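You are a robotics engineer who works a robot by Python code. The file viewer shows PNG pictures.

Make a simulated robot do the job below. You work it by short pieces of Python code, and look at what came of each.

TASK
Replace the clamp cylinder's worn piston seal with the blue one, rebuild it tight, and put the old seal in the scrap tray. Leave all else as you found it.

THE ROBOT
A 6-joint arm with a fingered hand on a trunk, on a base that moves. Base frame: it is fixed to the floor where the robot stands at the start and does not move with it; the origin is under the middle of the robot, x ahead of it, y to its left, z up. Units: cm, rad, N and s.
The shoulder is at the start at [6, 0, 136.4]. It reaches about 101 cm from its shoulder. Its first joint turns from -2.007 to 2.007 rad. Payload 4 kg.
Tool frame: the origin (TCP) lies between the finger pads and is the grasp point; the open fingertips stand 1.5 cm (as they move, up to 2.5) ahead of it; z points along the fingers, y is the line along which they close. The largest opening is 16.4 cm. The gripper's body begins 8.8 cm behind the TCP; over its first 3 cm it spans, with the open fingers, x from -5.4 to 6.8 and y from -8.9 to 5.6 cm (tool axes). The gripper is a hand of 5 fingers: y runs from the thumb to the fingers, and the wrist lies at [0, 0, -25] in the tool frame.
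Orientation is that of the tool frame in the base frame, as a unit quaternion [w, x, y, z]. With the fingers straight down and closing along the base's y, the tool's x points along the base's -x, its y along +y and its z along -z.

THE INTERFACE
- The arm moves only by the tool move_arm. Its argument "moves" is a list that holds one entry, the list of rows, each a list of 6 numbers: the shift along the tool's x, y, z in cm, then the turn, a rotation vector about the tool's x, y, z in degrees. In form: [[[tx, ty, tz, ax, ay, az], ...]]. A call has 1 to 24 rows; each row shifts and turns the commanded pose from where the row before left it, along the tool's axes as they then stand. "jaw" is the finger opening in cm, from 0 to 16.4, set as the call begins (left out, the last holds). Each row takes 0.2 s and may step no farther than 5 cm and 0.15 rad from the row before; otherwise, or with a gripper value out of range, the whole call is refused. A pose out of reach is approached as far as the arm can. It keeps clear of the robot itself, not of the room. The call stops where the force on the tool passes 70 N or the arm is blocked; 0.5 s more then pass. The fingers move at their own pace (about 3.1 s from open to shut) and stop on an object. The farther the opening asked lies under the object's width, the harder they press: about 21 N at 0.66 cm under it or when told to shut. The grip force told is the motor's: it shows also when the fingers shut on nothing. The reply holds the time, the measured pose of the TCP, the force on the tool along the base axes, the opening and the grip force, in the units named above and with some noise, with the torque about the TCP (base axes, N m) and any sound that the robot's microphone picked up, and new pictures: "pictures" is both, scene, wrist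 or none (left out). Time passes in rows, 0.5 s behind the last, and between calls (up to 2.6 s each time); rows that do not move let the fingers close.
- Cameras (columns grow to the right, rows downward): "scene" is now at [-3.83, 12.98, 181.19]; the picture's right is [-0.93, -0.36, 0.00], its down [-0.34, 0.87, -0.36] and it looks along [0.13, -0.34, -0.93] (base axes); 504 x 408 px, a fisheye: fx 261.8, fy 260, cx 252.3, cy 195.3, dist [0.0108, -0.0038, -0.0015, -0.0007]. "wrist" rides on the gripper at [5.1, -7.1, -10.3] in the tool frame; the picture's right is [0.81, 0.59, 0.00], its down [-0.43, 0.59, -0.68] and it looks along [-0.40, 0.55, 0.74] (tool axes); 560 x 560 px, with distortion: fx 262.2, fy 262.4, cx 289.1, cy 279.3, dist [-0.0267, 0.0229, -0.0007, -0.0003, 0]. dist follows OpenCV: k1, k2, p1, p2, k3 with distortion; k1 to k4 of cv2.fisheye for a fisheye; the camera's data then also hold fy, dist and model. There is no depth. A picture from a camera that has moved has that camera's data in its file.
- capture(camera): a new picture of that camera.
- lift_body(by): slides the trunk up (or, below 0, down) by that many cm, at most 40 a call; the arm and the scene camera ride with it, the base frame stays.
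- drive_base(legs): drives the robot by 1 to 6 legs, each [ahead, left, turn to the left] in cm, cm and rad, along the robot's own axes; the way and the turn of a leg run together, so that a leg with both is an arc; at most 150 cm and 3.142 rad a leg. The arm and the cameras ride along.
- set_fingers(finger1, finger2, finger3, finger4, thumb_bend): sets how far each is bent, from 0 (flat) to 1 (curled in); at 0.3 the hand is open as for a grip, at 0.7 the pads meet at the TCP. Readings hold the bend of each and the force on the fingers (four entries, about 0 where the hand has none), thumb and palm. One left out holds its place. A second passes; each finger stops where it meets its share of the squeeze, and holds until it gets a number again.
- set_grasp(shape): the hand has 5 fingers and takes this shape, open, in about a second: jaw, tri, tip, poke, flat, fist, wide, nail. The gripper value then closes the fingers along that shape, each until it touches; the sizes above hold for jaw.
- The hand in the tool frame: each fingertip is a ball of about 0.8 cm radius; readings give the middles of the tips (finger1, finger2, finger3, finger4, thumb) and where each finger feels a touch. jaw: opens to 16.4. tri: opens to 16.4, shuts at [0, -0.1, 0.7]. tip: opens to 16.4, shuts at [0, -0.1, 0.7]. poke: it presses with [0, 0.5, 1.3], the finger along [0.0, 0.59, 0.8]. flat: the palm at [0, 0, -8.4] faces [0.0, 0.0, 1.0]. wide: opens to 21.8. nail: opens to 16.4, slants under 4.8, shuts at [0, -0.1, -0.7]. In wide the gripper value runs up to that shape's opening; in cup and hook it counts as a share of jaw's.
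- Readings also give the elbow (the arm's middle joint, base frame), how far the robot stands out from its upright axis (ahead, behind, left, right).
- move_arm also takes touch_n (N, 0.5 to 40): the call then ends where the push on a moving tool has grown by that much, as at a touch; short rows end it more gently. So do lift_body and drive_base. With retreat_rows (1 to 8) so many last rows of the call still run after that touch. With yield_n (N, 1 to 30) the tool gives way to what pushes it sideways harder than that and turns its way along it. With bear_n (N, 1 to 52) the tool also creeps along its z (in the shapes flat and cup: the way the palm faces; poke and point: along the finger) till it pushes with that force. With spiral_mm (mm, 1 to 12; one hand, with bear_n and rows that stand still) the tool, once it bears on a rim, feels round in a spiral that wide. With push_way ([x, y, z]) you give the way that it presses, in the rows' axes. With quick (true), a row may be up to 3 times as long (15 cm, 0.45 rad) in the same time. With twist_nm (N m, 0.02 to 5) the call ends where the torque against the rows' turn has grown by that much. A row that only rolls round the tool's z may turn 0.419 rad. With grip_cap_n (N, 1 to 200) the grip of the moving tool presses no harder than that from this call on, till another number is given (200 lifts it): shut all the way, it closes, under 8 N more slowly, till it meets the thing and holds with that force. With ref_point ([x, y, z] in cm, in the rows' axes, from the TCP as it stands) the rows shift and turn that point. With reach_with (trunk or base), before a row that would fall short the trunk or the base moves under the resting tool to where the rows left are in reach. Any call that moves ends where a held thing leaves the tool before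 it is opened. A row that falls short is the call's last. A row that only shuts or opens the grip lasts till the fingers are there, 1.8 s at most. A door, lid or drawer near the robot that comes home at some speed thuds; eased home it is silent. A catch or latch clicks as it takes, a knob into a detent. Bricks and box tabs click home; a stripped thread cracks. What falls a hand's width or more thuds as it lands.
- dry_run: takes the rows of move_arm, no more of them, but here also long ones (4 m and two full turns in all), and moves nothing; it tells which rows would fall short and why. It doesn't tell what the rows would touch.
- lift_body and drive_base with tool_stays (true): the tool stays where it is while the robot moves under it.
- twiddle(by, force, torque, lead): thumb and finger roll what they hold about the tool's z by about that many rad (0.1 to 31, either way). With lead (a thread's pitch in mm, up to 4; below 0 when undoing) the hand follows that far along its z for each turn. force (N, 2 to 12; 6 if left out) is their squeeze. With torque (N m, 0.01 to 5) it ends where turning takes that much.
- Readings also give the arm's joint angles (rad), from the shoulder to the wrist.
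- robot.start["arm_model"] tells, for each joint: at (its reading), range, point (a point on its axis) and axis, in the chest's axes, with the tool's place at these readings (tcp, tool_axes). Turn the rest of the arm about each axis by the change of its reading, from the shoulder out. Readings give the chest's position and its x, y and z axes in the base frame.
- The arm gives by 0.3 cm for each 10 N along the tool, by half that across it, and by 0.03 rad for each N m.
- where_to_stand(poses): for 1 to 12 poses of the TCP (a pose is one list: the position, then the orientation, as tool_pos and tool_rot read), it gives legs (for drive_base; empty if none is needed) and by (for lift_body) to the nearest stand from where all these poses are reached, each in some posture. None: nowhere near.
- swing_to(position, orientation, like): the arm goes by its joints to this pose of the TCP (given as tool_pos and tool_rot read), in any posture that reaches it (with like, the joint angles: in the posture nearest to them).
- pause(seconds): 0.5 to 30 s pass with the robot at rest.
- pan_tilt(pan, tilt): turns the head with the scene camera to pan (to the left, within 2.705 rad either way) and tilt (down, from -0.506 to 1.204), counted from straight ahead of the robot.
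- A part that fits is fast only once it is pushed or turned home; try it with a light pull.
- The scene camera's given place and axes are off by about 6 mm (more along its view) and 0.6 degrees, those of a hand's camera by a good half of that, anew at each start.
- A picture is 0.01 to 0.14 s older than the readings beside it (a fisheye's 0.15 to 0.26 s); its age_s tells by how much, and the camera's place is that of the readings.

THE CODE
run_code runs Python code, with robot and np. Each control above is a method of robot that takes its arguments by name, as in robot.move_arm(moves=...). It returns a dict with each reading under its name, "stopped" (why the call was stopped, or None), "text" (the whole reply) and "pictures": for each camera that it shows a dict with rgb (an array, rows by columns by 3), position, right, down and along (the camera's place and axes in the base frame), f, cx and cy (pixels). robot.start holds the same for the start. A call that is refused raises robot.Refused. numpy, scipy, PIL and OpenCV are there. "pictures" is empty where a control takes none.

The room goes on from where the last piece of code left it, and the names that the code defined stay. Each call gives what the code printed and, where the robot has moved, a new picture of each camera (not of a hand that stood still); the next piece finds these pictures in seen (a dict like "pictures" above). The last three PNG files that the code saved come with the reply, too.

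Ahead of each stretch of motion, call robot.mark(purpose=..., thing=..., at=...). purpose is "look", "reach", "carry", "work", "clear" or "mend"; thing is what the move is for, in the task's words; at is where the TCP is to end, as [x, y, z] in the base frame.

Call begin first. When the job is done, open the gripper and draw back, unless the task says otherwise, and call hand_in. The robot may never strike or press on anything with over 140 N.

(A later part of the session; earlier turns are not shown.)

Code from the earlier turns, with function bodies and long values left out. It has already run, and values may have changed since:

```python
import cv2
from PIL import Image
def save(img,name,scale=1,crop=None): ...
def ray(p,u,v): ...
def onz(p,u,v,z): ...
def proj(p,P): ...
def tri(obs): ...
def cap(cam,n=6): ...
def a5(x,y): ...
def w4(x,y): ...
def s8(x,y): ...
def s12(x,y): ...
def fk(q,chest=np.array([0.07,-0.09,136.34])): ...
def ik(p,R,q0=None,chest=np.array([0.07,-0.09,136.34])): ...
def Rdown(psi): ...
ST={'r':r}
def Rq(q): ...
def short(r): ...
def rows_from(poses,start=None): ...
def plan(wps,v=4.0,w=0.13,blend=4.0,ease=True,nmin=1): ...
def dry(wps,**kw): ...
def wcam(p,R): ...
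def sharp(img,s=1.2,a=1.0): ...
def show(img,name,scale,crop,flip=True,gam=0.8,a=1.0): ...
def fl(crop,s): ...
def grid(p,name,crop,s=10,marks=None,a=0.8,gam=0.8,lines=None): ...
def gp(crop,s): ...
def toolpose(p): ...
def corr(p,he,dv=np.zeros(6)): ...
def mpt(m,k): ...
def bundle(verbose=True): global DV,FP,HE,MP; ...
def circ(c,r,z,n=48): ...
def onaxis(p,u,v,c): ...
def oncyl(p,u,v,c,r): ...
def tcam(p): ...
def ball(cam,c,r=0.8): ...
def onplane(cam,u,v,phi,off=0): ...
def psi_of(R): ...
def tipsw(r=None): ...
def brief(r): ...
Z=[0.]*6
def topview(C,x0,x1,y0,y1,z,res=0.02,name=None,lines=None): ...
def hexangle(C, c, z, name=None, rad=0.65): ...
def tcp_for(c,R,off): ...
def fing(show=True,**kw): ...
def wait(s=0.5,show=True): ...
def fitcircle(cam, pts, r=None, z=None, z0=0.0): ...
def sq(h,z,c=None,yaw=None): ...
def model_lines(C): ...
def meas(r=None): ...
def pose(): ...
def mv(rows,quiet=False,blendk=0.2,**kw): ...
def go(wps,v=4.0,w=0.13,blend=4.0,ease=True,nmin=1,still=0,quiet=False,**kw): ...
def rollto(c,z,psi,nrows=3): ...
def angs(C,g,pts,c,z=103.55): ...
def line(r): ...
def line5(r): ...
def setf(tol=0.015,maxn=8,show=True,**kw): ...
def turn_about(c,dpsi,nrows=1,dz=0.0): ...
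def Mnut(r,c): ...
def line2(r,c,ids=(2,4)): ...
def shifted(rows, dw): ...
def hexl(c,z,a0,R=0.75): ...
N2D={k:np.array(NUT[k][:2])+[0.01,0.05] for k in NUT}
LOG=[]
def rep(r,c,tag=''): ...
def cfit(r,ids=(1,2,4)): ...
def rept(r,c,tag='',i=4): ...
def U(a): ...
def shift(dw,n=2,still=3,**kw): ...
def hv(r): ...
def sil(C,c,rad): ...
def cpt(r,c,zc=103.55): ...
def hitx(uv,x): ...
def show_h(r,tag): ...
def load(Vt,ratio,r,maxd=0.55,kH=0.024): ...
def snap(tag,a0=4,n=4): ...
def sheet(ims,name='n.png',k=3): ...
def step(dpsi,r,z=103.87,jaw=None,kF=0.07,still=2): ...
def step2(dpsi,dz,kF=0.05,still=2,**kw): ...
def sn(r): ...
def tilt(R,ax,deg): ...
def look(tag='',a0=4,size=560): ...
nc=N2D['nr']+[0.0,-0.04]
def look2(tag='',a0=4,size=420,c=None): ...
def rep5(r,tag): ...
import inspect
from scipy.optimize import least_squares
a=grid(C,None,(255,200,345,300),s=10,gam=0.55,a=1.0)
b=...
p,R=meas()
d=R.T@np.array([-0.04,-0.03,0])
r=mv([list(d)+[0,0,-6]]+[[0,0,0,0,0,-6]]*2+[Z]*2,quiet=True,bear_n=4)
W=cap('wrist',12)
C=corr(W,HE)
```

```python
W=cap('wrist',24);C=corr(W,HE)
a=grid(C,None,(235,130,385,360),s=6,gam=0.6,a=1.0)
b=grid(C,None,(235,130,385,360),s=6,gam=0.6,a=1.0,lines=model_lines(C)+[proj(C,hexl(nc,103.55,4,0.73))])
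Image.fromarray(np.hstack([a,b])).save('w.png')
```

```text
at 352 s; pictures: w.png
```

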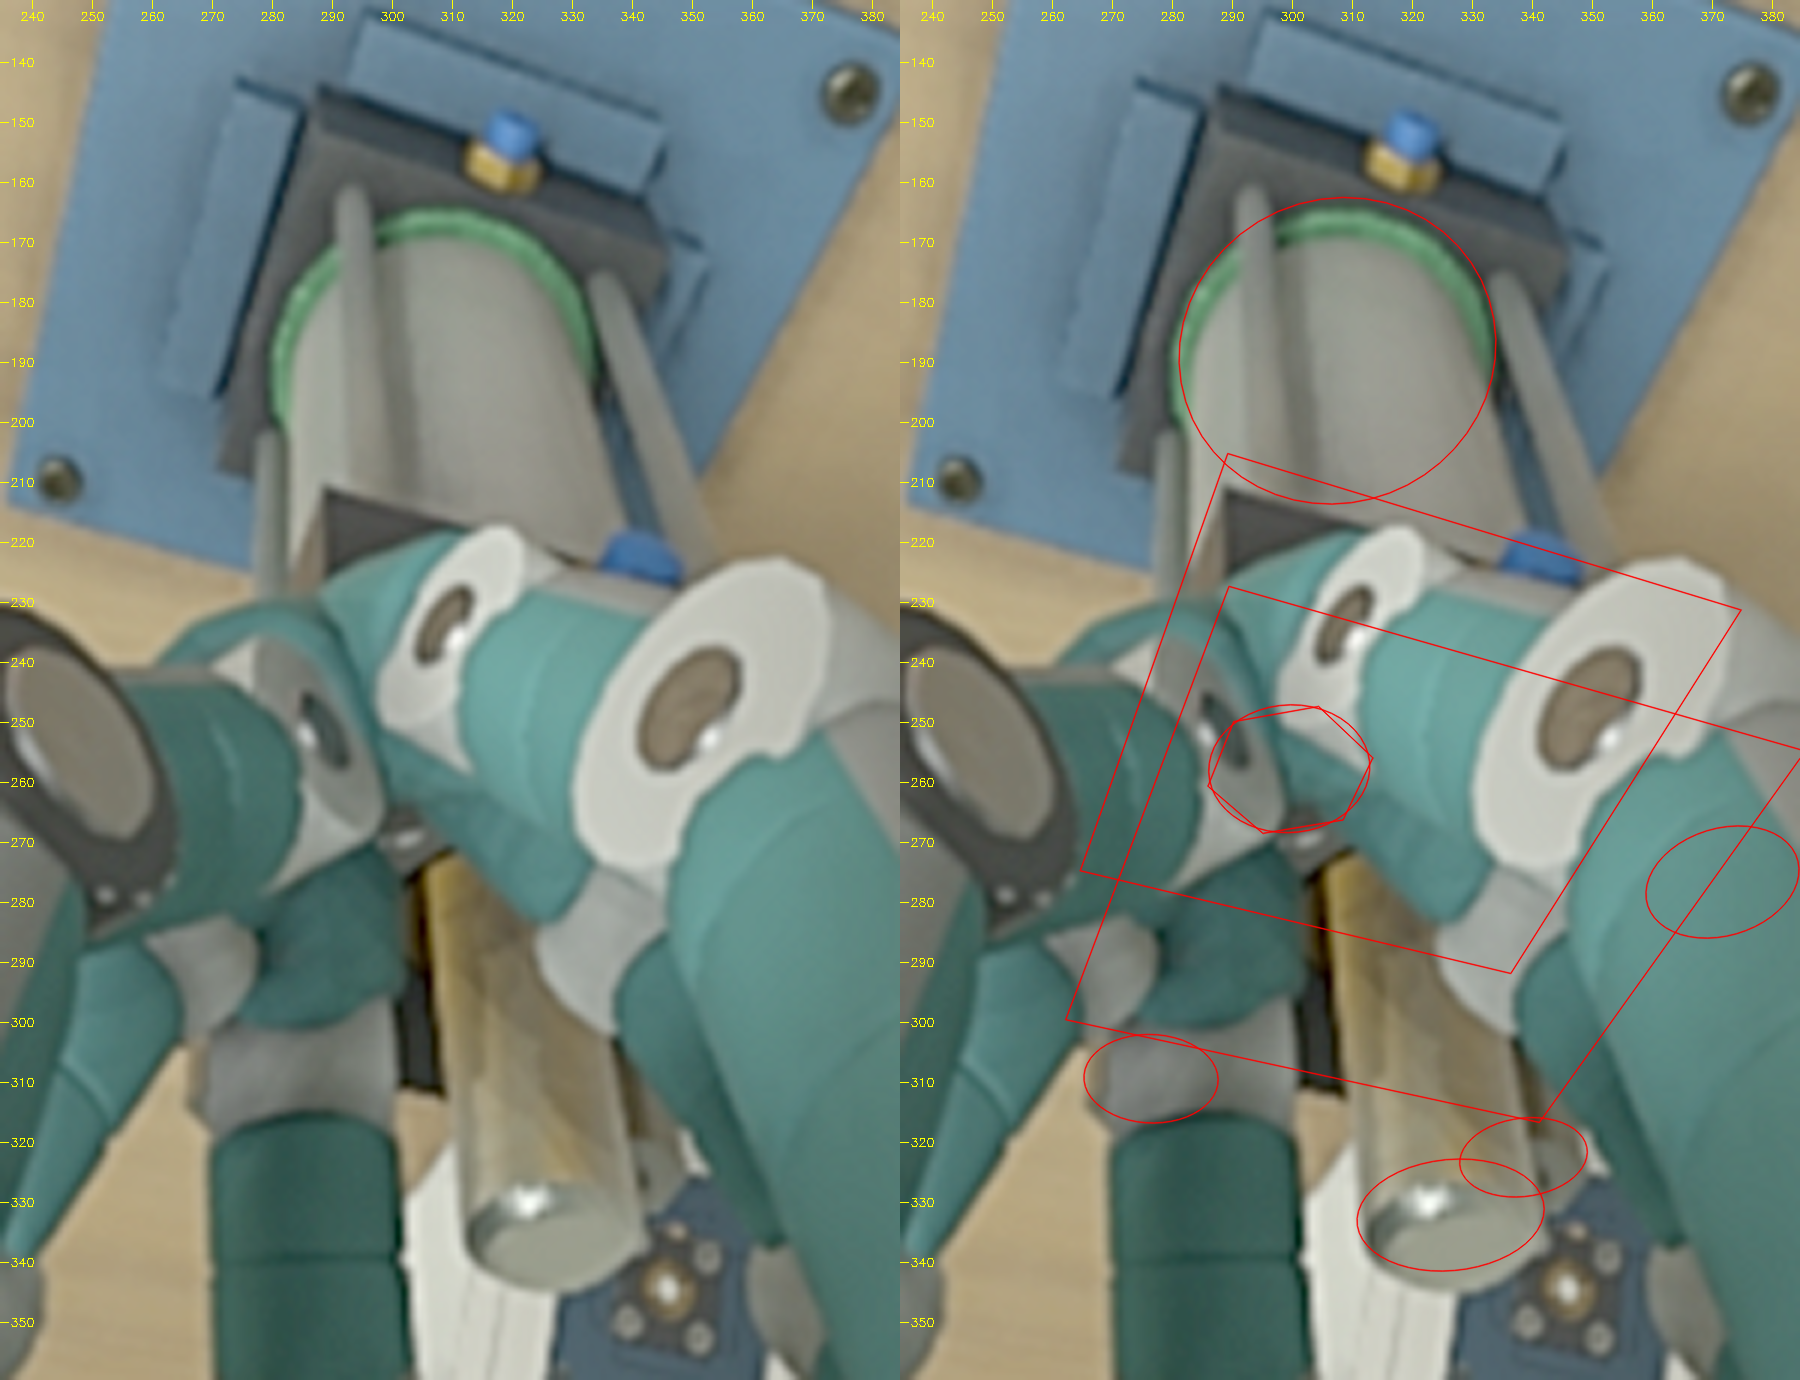

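```python
pics={k:v for k,v in list(globals().items()) if isinstance(v,dict) and 'rgb' in v and 'position' in v and v['rgb'].shape[0]==560}
print(list(pics))
ims=[];ims2=[]
for k in ['W1','W2','W3','W4','W5','W9','W10','W11','Wa','Wb','W7','W8']:
    if k not in pics: continue
    Cx=corr(pics[k],HE)
    for tgt_,L_,h in (([68.02,-3.72,87.0],ims,45),([92,-26.5,85.5],ims2,60)):
        u=proj(Cx,np.array([tgt_]))[0]
        if h<u[0]<560-h and h<u[1]<560-h:
            x0,y0=int(u[0])-h,int(u[1])-h
            im=grid(Cx,None,(x0,y0,x0+2*h,y0+2*h),s=450//(2*h) if h==45 else 4,gam=0.6);cv2.putText(im,k,(30,60),0,0.8,(0,255,255),2);L_.append(im)
def tile(ims,n=4):
    while len(ims)%n: ims.append(np.zeros_like(ims[0]))
    return np.vstack([np.hstack(ims[i:i+n]) for i in range(0,len(ims),n)])
Image.fromarray(tile(ims)).save('a.png');Image.fromarray(tile(ims2)).save('b.png')
```

```text
['v', 'W0', 'W1', 'W2', 'W3', 'C3', 'C2', 'TC', 'W4', 'C4', 'W5', 'C5', 'W6', 'C6', 'W7', 'C7', 'W8', 'C8', 'W9', 'C9', 'Wa', 'W10', 'C10', 'Wb', 'Cb', 'W11', 'C11', 'Ca', 'Cc', 'C', 'W', 'P', 'Cref']
at 352 s; pictures: a.png, b.png
```

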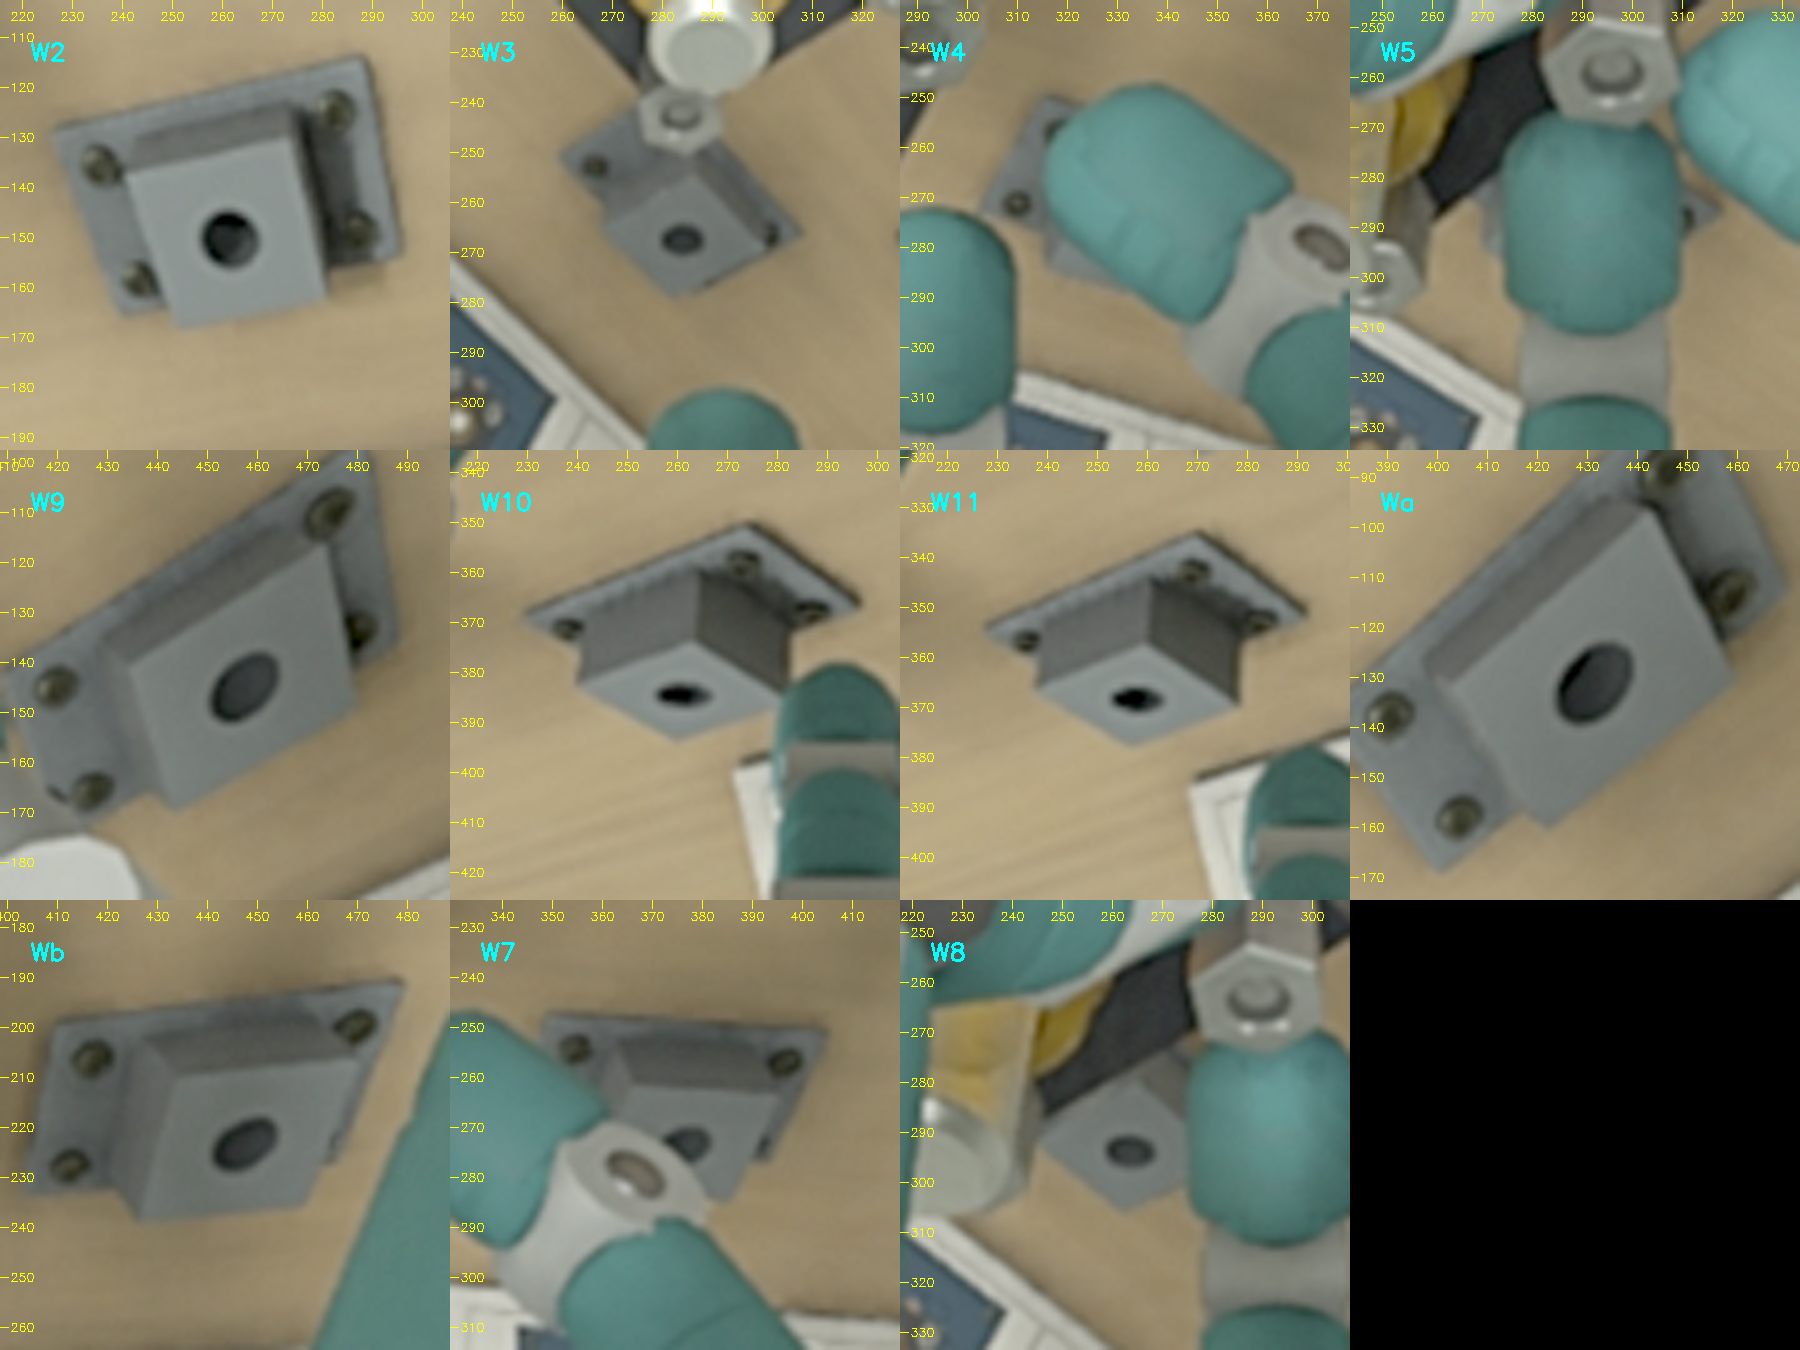

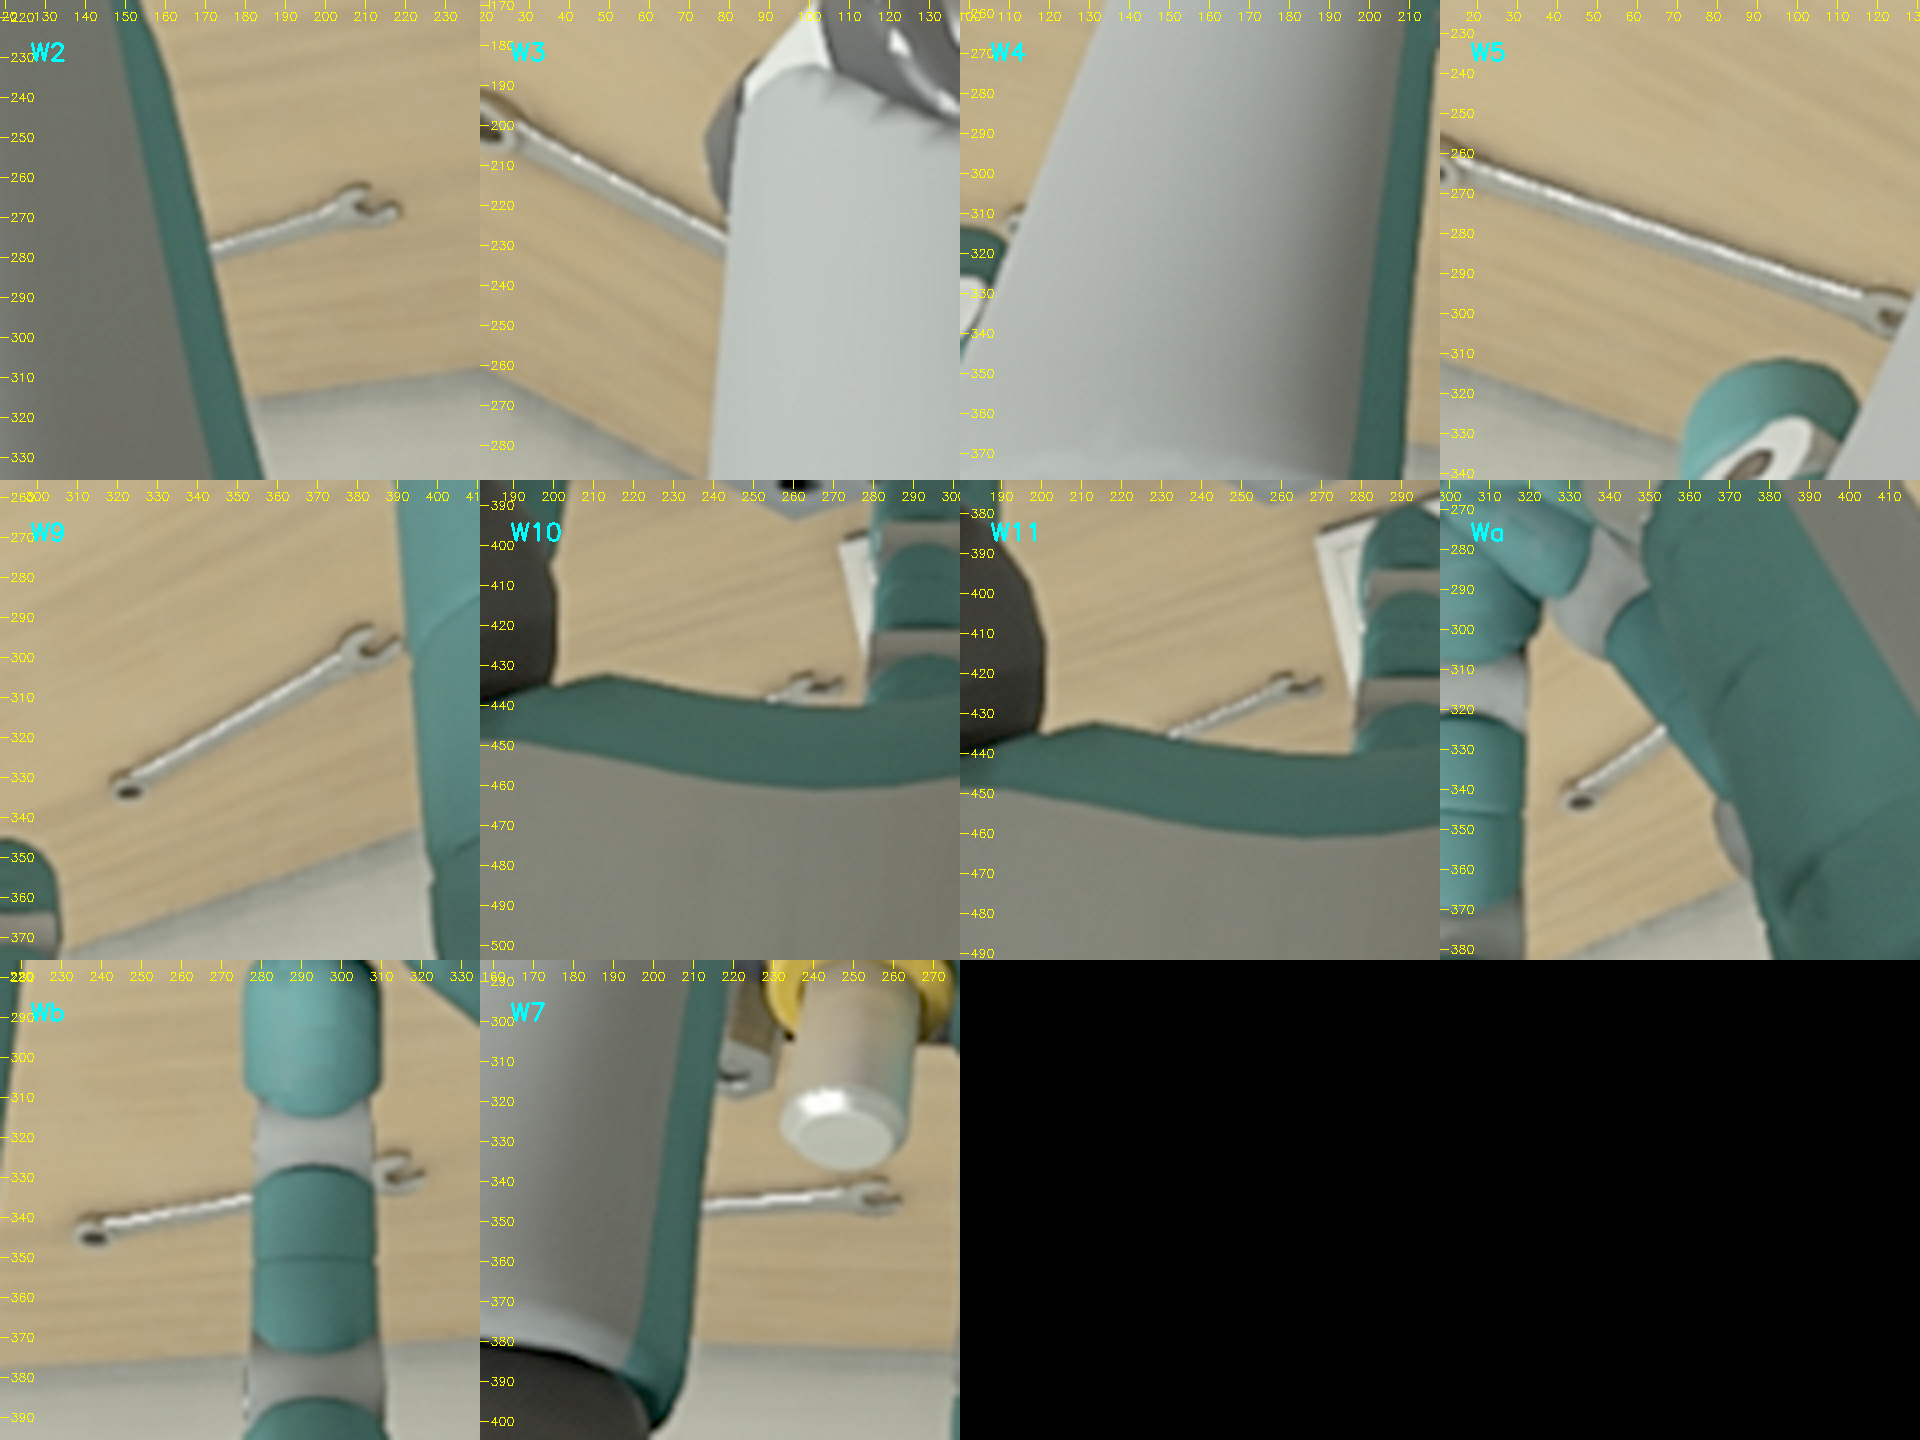

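```python
robot.mark(purpose='clear',thing='near-right nut',at=[54.2,-22.5,108.8])
ST['cmd']=meas();p,R=pose()
r=go([(p+[-0.7,-0.6,0.05],Rdown(-38))],v=0.2,quiet=True,still=1);rad,zz,F=rep5(r,'back')
if max(r['finger forces'])<4:
    p,R=pose()
    r=go([(p+[-0.1,-0.1,1.6],R),(np.array([54.2,-21.0,108.8]),Rdown(-38))],v=1.5,blend=0.8,quiet=True,grip_cap_n=200);brief(r)
    r=robot.set_grasp(shape='nail');ST['r']=r;brief(r);print(r['fingertips'],r['bend'])
    r=mv([Z]*7,jaw=2.4,quiet=True);brief(r);print(r['fingertips'],r['bend'])
W=cap('wrist',12);C=corr(W,HE)
grid(C,'w.png',(170,110,430,400),s=4,gam=0.7,a=1.0,lines=model_lines(C))
```

```text
back t353.7 p[-0.55, -0.55, 104.0] psi-37.8 F[2.2, 2.3, -1.9] M[0.08, -0.14, 0.02] Mn 0.019 ff[0.0, 12.6, 12.0, 13.9, 0.0] r[1.2, 1.08, 0.9, 1.03, 1.0] a[-162.0, 148.0, -48.0, -116.0, -134.0] z[103.38, 103.16, 103.19, 103.3, 103.51] tool[[0.58, -0.22, 0.62], [0.98, 0.65, 0.84], [-0.98, 0.61, 0.81], [-0.3, -0.24, 0.7], [0.01, -0.22, 0.49]] 
    gf 10.6 w 0.0 touch r,z [None, (1.04, 102.56), (1.08, 102.39), (0.41, 102.69), None]
at 354 s; pictures: scene, wrist, w.png
```

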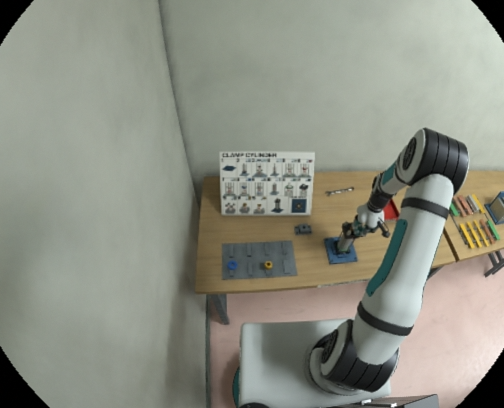

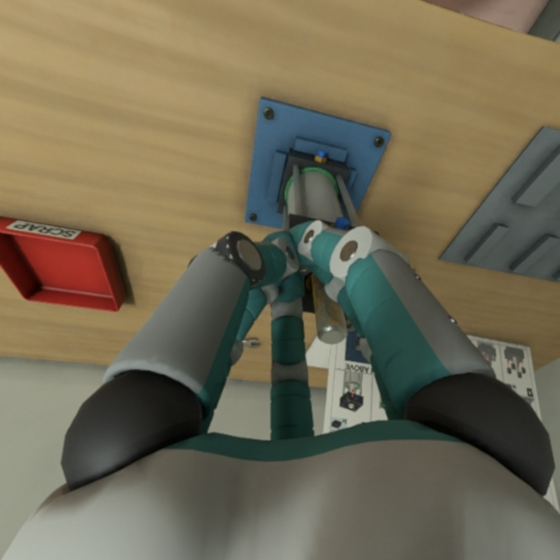

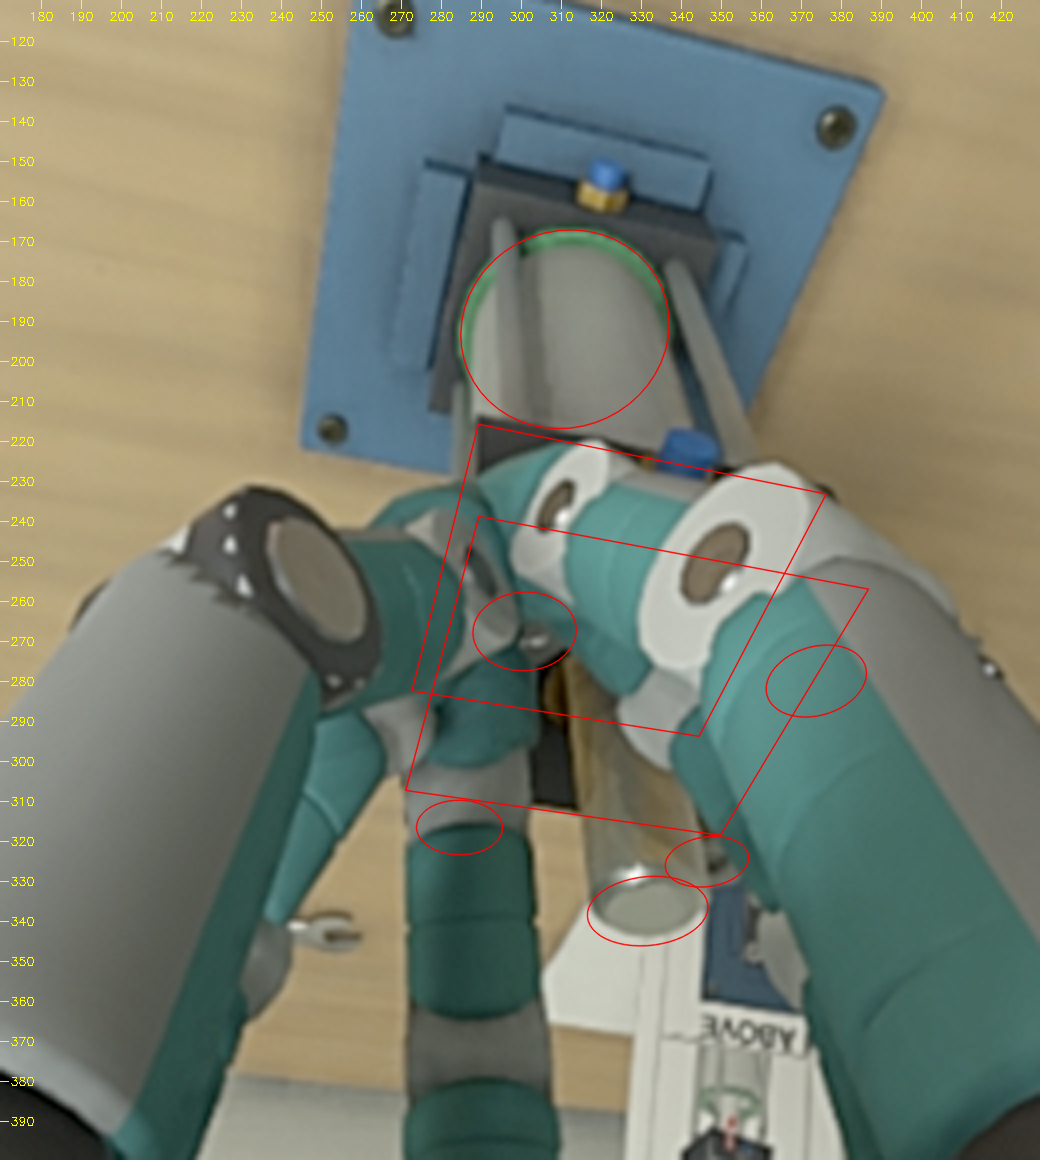

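```python
robot.mark(purpose='clear',thing='near-right nut',at=[54.9,-21.7,108.8])
ST['cmd']=meas();p,R=pose()
d=R.T@np.array([0.2,0.2,0.05])
r=mv([list(d)+[0,0,-1]]*2+[Z]*2,quiet=True,jaw=2.2);rad,zz,F=rep5(r,'open')
ims=[look2('open',size=600)]
if max(r['finger forces'])<2:
    p,R=pose()
    r=go([(p+[0,0,1.6],R),(np.array([54.6,-21.4,109.0]),Rdown(-38))],v=1.5,blend=0.8,quiet=True,grip_cap_n=200);brief(r)
    r=robot.set_grasp(shape='nail');ST['r']=r;brief(r);print(r['fingertips'],r['bend'])
    r=mv([Z]*7,jaw=2.4,quiet=True);brief(r);print(r['fingertips'],r['bend'])
sheet(ims,k=1)
W=cap('wrist',12);C=corr(W,HE)
grid(C,'w.png',(170,110,430,400),s=4,gam=0.7,a=1.0,lines=model_lines(C))
```

```text
open t354.8 p[-0.26, -0.47, 104.18] psi-36.1 F[0.1, -0.0, -0.3] M[0.01, -0.01, 0.0] Mn 0.001 ff[0.1, 0.0, 0.0, 0.1, 0.1] r[2.07, 1.56, 1.59, 2.12, 2.46] a[175.0, 97.0, 6.0, -67.0, -124.0] z[103.46, 103.45, 103.5, 103.43, 103.57] tool[[1.83, -0.55, 0.72], [1.13, 1.67, 0.72], [-1.12, 1.6, 0.67], [-1.76, -0.54, 0.75], [-0.04, -1.92, 0.62]] 
    gf 0.1 w 2.25 touch r,z [None, None, None, None, None]
t 356.1 p [54.55, -21.63, 109.0] psi -37.9 F [0.0, 0.2, -0.8] M [0.0, 0.03, 0.0] w 2.26 gf 0.0 ff [0.1, 0.1, 0.0, 0.0, 0.1, 0.0] 
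   >> stops so far: 2, the hardest at 118 N
t 357.0 p [54.57, -21.65, 108.98] psi -37.9 F [0.1, -0.8, 0.6] M [0.03, -0.04, 0.01] w 15.68 gf 0.1 ff [0.0, 0.0, 0.1, 0.0, 0.1, 0.0] 
   >> stops so far: 2, the hardest at 118 N
[[10.79, -3.46, -0.67], [5.19, 7.1, 0.74], [-5.15, 7.07, 0.76], [-10.72, -3.55, -0.64], [-0.02, -8.82, 0.78]] [0.1, 0.31, 0.31, 0.11, 0.32]
t 361.2 p [54.57, -21.65, 108.97] psi -37.9 F [0.02, 0.09, 0.08] M [0.01, 0.02, -0.04] w 2.37 gf 0.2 ff [0.0, 0.0, 0.0, 0.1, 0.1, 0.0] 
   >> stops so far: 2, the hardest at 118 N
[[11.19, -3.72, -1.09], [1.23, 1.62, -0.76], [-1.19, 1.62, -0.68], [-11.29, -3.62, -1.06], [0.0, -2.05, -0.63]] [0.0, 0.7, 0.7, 0.0, 0.58]
at 361 s; pictures: scene, wrist, n.png, w.png
```

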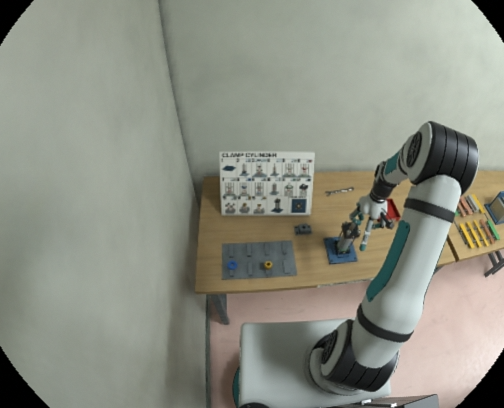

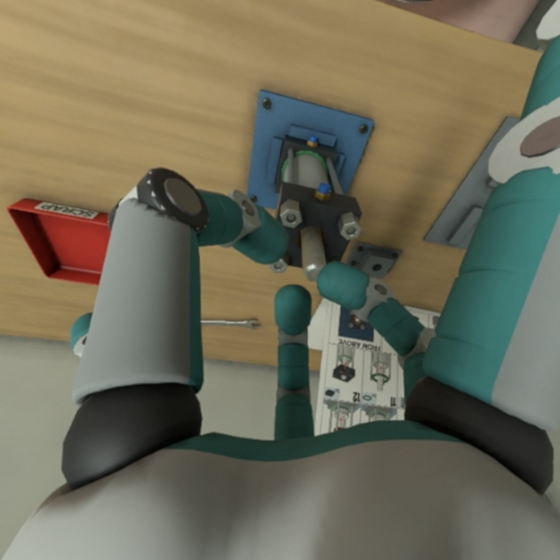

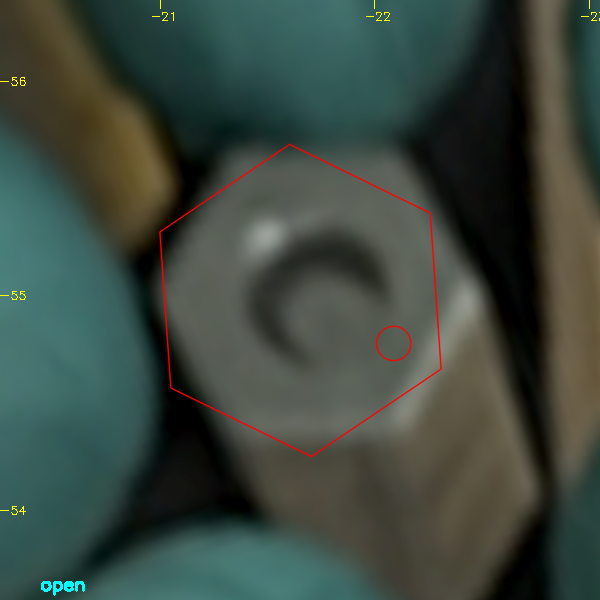

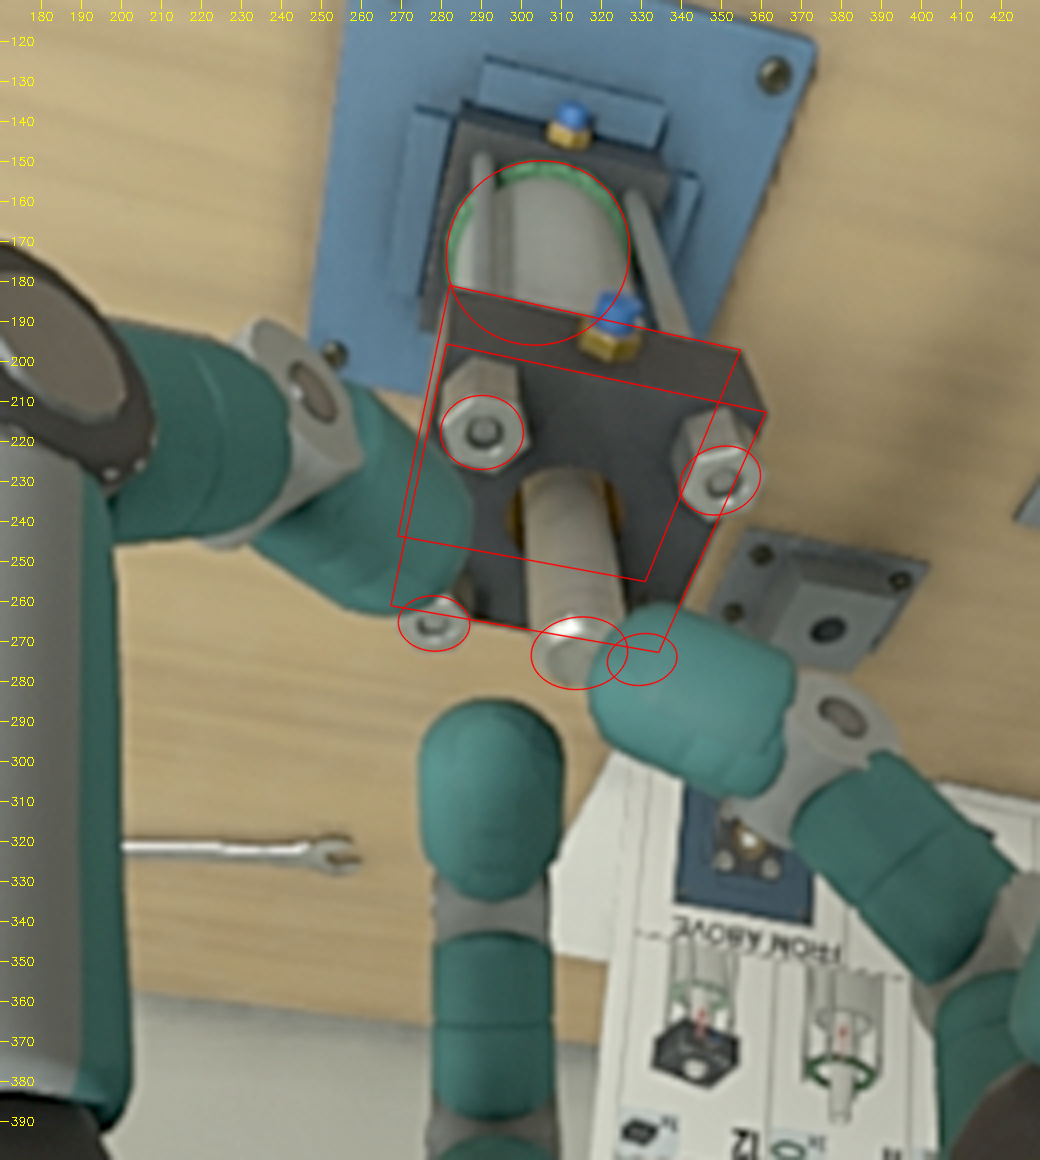

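```python
Tc=tcam(C,HE) if len(inspect.signature(tcam).parameters)>1 else tcam(C)
def inplane(u,v,ang,off):
    o=np.array(Tc['position']);d=ray(Tc,u,v)
    d=d[1] if isinstance(d,tuple) else d
    nrm=np.array([-np.sin(np.radians(ang)),np.cos(np.radians(ang)),0]);s=(off-o@nrm)/(d@nrm);P=o+s*d
    return np.round([P[:2]@U(ang)[:2],P[2]],2)
for off in (-0.7,-0.9): print('f2 DIP',inplane(380,288,54,off),'tipend',inplane(319,277,54,0),'under',inplane(345,262,54,0),inplane(367,275,54,0))
for off in (0.7,0.9): print('th DIP',inplane(249,208,270,off),'PIP',inplane(178,191,270,off+0.1),'tipend',inplane(287,243,270,0),'back',inplane(270,213,270,0),inplane(250,197,270,0),inplane(235,190,270,0))
grid(C,'w.png',(140,150,440,390),s=5,gam=0.7,a=1.0,marks=proj(Tc,np.array(ST['r']['fingertips'])[[1,2,4]]))
```

```text
f2 DIP [ 4.26 -1.18] tipend [ 1.33 -0.62] under [3.11 1.25] [4.36 0.57]
f2 DIP [ 4.06 -1.43] tipend [ 1.33 -0.62] under [3.11 1.25] [4.36 0.57]
th DIP [ 4.   -1.13] PIP [ 6.34 -3.96] tipend [0.59 1.07] back [2.1  2.05] [3.57 1.42] [4.42 0.65]
th DIP [ 4.14 -1.59] PIP [ 6.37 -4.29] tipend [0.59 1.07] back [2.1  2.05] [3.57 1.42] [4.42 0.65]
at 361 s; pictures: w.png
```

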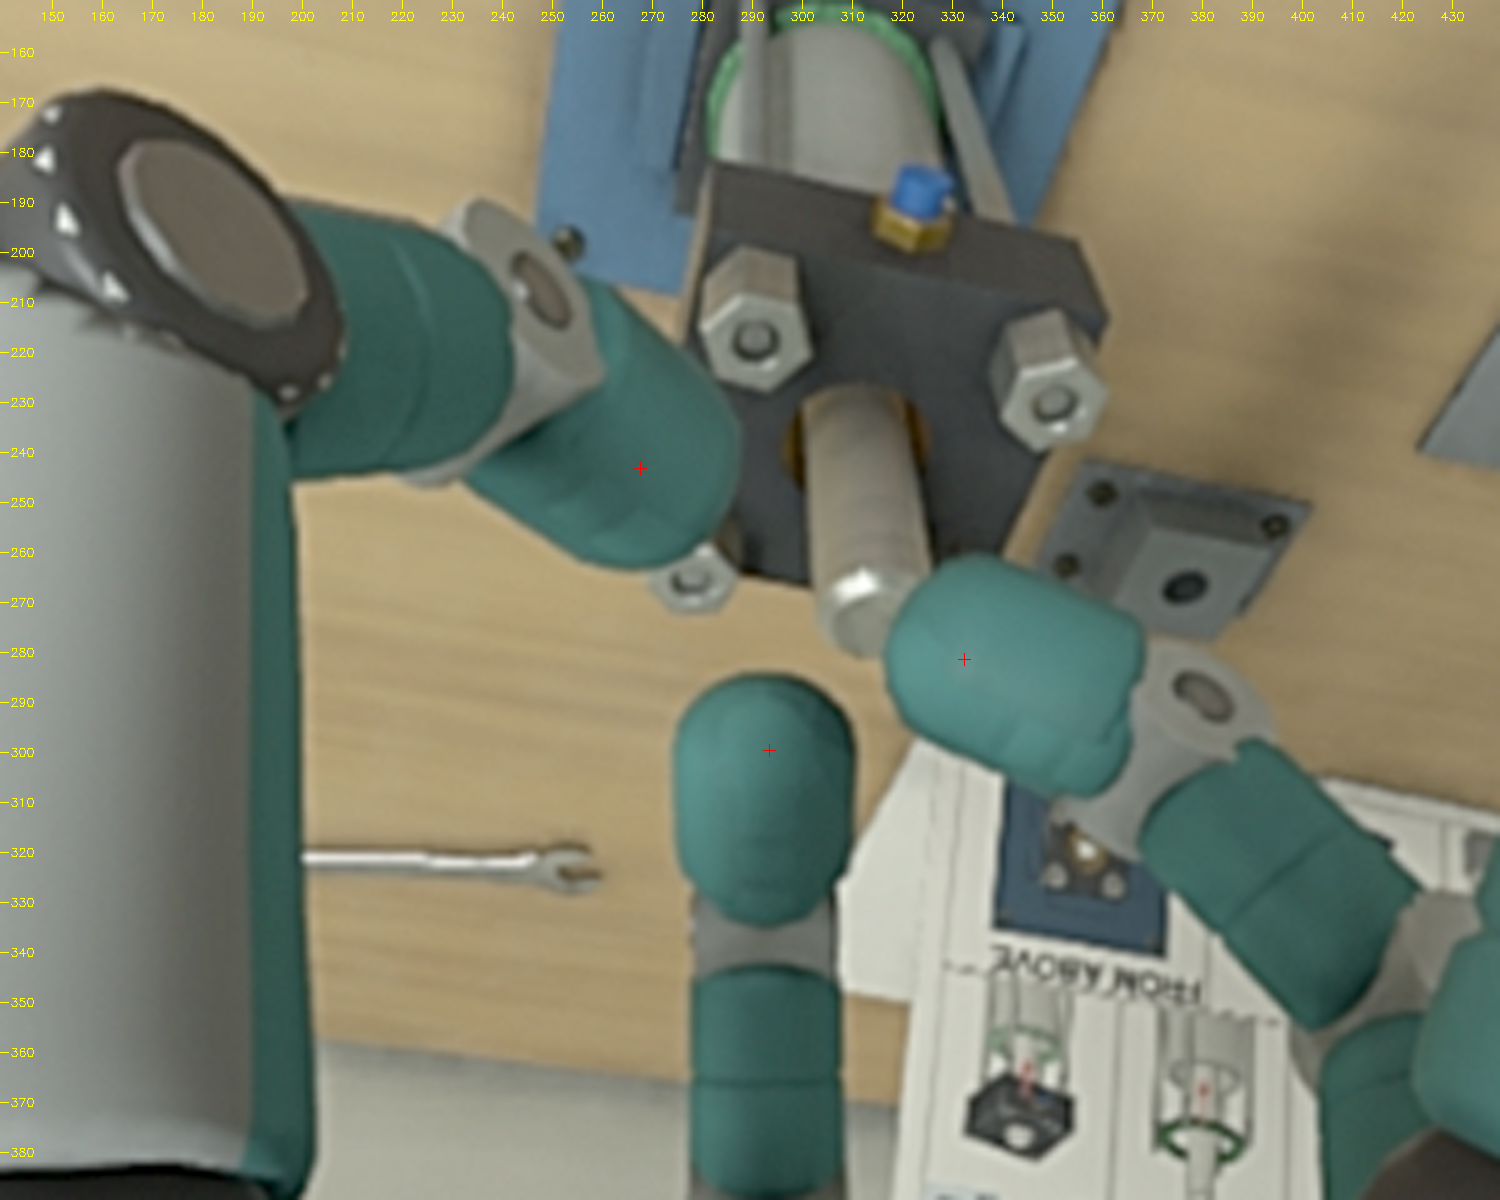

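```python
nc=np.array([54.98,-21.65])
robot.mark(purpose='reach',thing='near-right nut',at=[nc[0],nc[1],103.8])
r=robot.set_grasp(shape='tip');ST['r']=r
r=mv(rollto(nc,108.6,-172,nrows=10)+[Z]*2,jaw=2.3,quiet=True);rep5(r,'hover')
if r['grip_width']>2.7: r=mv([Z]*2,quiet=True)
r=go([(np.array([*nc,103.85]),Rdown(-174))],v=0.9,quiet=True,still=1);rep5(r,'down')
ims=[look2('down',a0=30)]
sheet(ims,k=1)
```

```text
hover t365.0 p[-0.13, -0.03, 108.75] psi-172.1 F[0.3, 0.8, 0.2] M[-0.01, 0.0, -0.01] Mn -0.011 ff[0.0, 0.0, 0.0] r[1.63, 1.89, 2.22] a[-49.0, -119.0, 102.0] z[108.1, 108.12, 108.12] tool[[1.03, 1.36, 0.64], [-1.0, 1.5, 0.63], [-0.01, -2.22, 0.64]] 
    gf 1.1 w 2.74 touch r,z [None, None, None, None, None]
down t367.5 p[-0.02, -0.02, 104.02] psi-173.6 F[-0.5, 0.0, -0.4] M[0.01, 0.01, -0.03] Mn -0.03 ff[0.1, 0.0, 0.1] r[2.01, 1.95, 1.86] a[-48.0, -118.0, 99.0] z[103.28, 103.41, 103.4] tool[[1.21, 1.61, 0.74], [-1.07, 1.6, 0.62], [-0.06, -1.88, 0.62]] 
    gf 0.1 w 2.34 touch r,z [None, None, None, None, None]
at 368 s; pictures: scene, wrist, n.png
```

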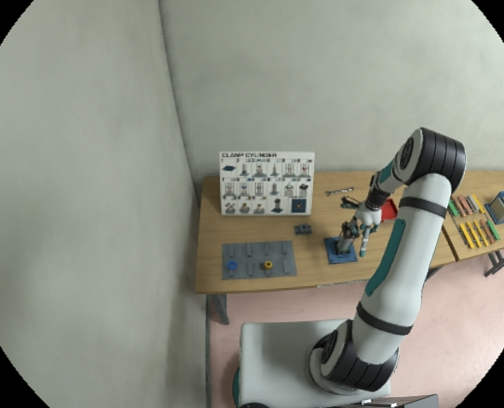

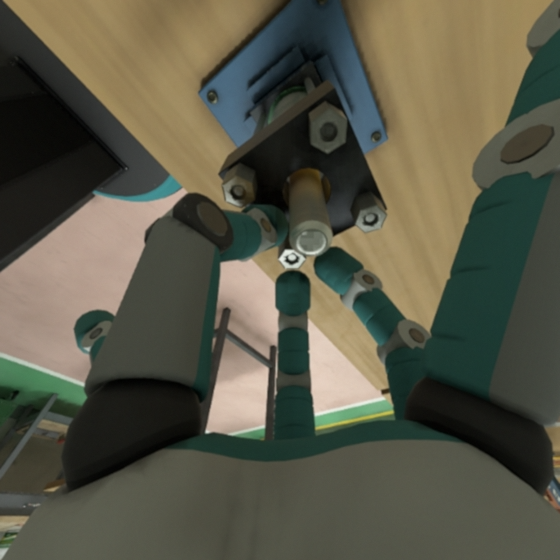

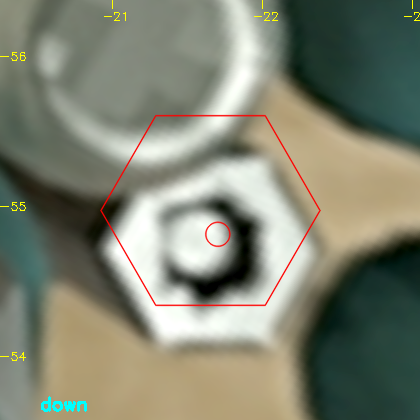

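```python
robot.mark(purpose='work',thing='near-right nut (undo)',at=[nc[0],nc[1],103.85])
p,R=pose()
r=mv([list(R.T@np.array([-0.06,0.02,-0.05]))+[0,0,0]],jaw=0.85,quiet=True);rep5(r,'grip')
ims=[look2('grip',a0=30)]
r=mv([[0,0,0,0,0,-14]]*3+[Z],quiet=True);rep5(r,'tw')
ims.append(look2('tw',a0=30))
sheet(ims,k=2)
```

```text
grip t369.4 p[0.05, 0.01, 103.82] psi-173.6 F[-1.3, 0.8, 0.3] M[0.01, -0.03, 0.06] Mn 0.061 ff[7.4, 6.1, 12.2] r[1.27, 1.08, 1.3] a[-47.0, -123.0, 94.0] z[103.21, 103.35, 103.36] tool[[0.71, 1.02, 0.61], [-0.73, 0.84, 0.47], [0.0, -1.3, 0.46]] 
    gf 14.3 w 1.3 touch r,z [None, (0.76, 103.23), (0.63, 103.31), None, (0.71, 103.3)]
tw t370.7 p[0.05, 0.01, 103.85] psi-132.4 F[-1.1, -1.0, -0.1] M[-0.01, -0.03, -0.09] Mn -0.09 ff[7.3, 9.2, 9.9] r[1.22, 1.28, 1.27] a[-1.0, -92.0, 136.0] z[103.32, 103.43, 103.39] tool[[0.76, 0.89, 0.52], [-1.01, 0.8, 0.43], [0.0, -1.3, 0.46]] 
    gf 17.6 w 1.41 touch r,z [None, (0.6, 103.35), (0.81, 103.33), None, (0.71, 103.36)]
at 371 s; pictures: scene, wrist, n.png
```

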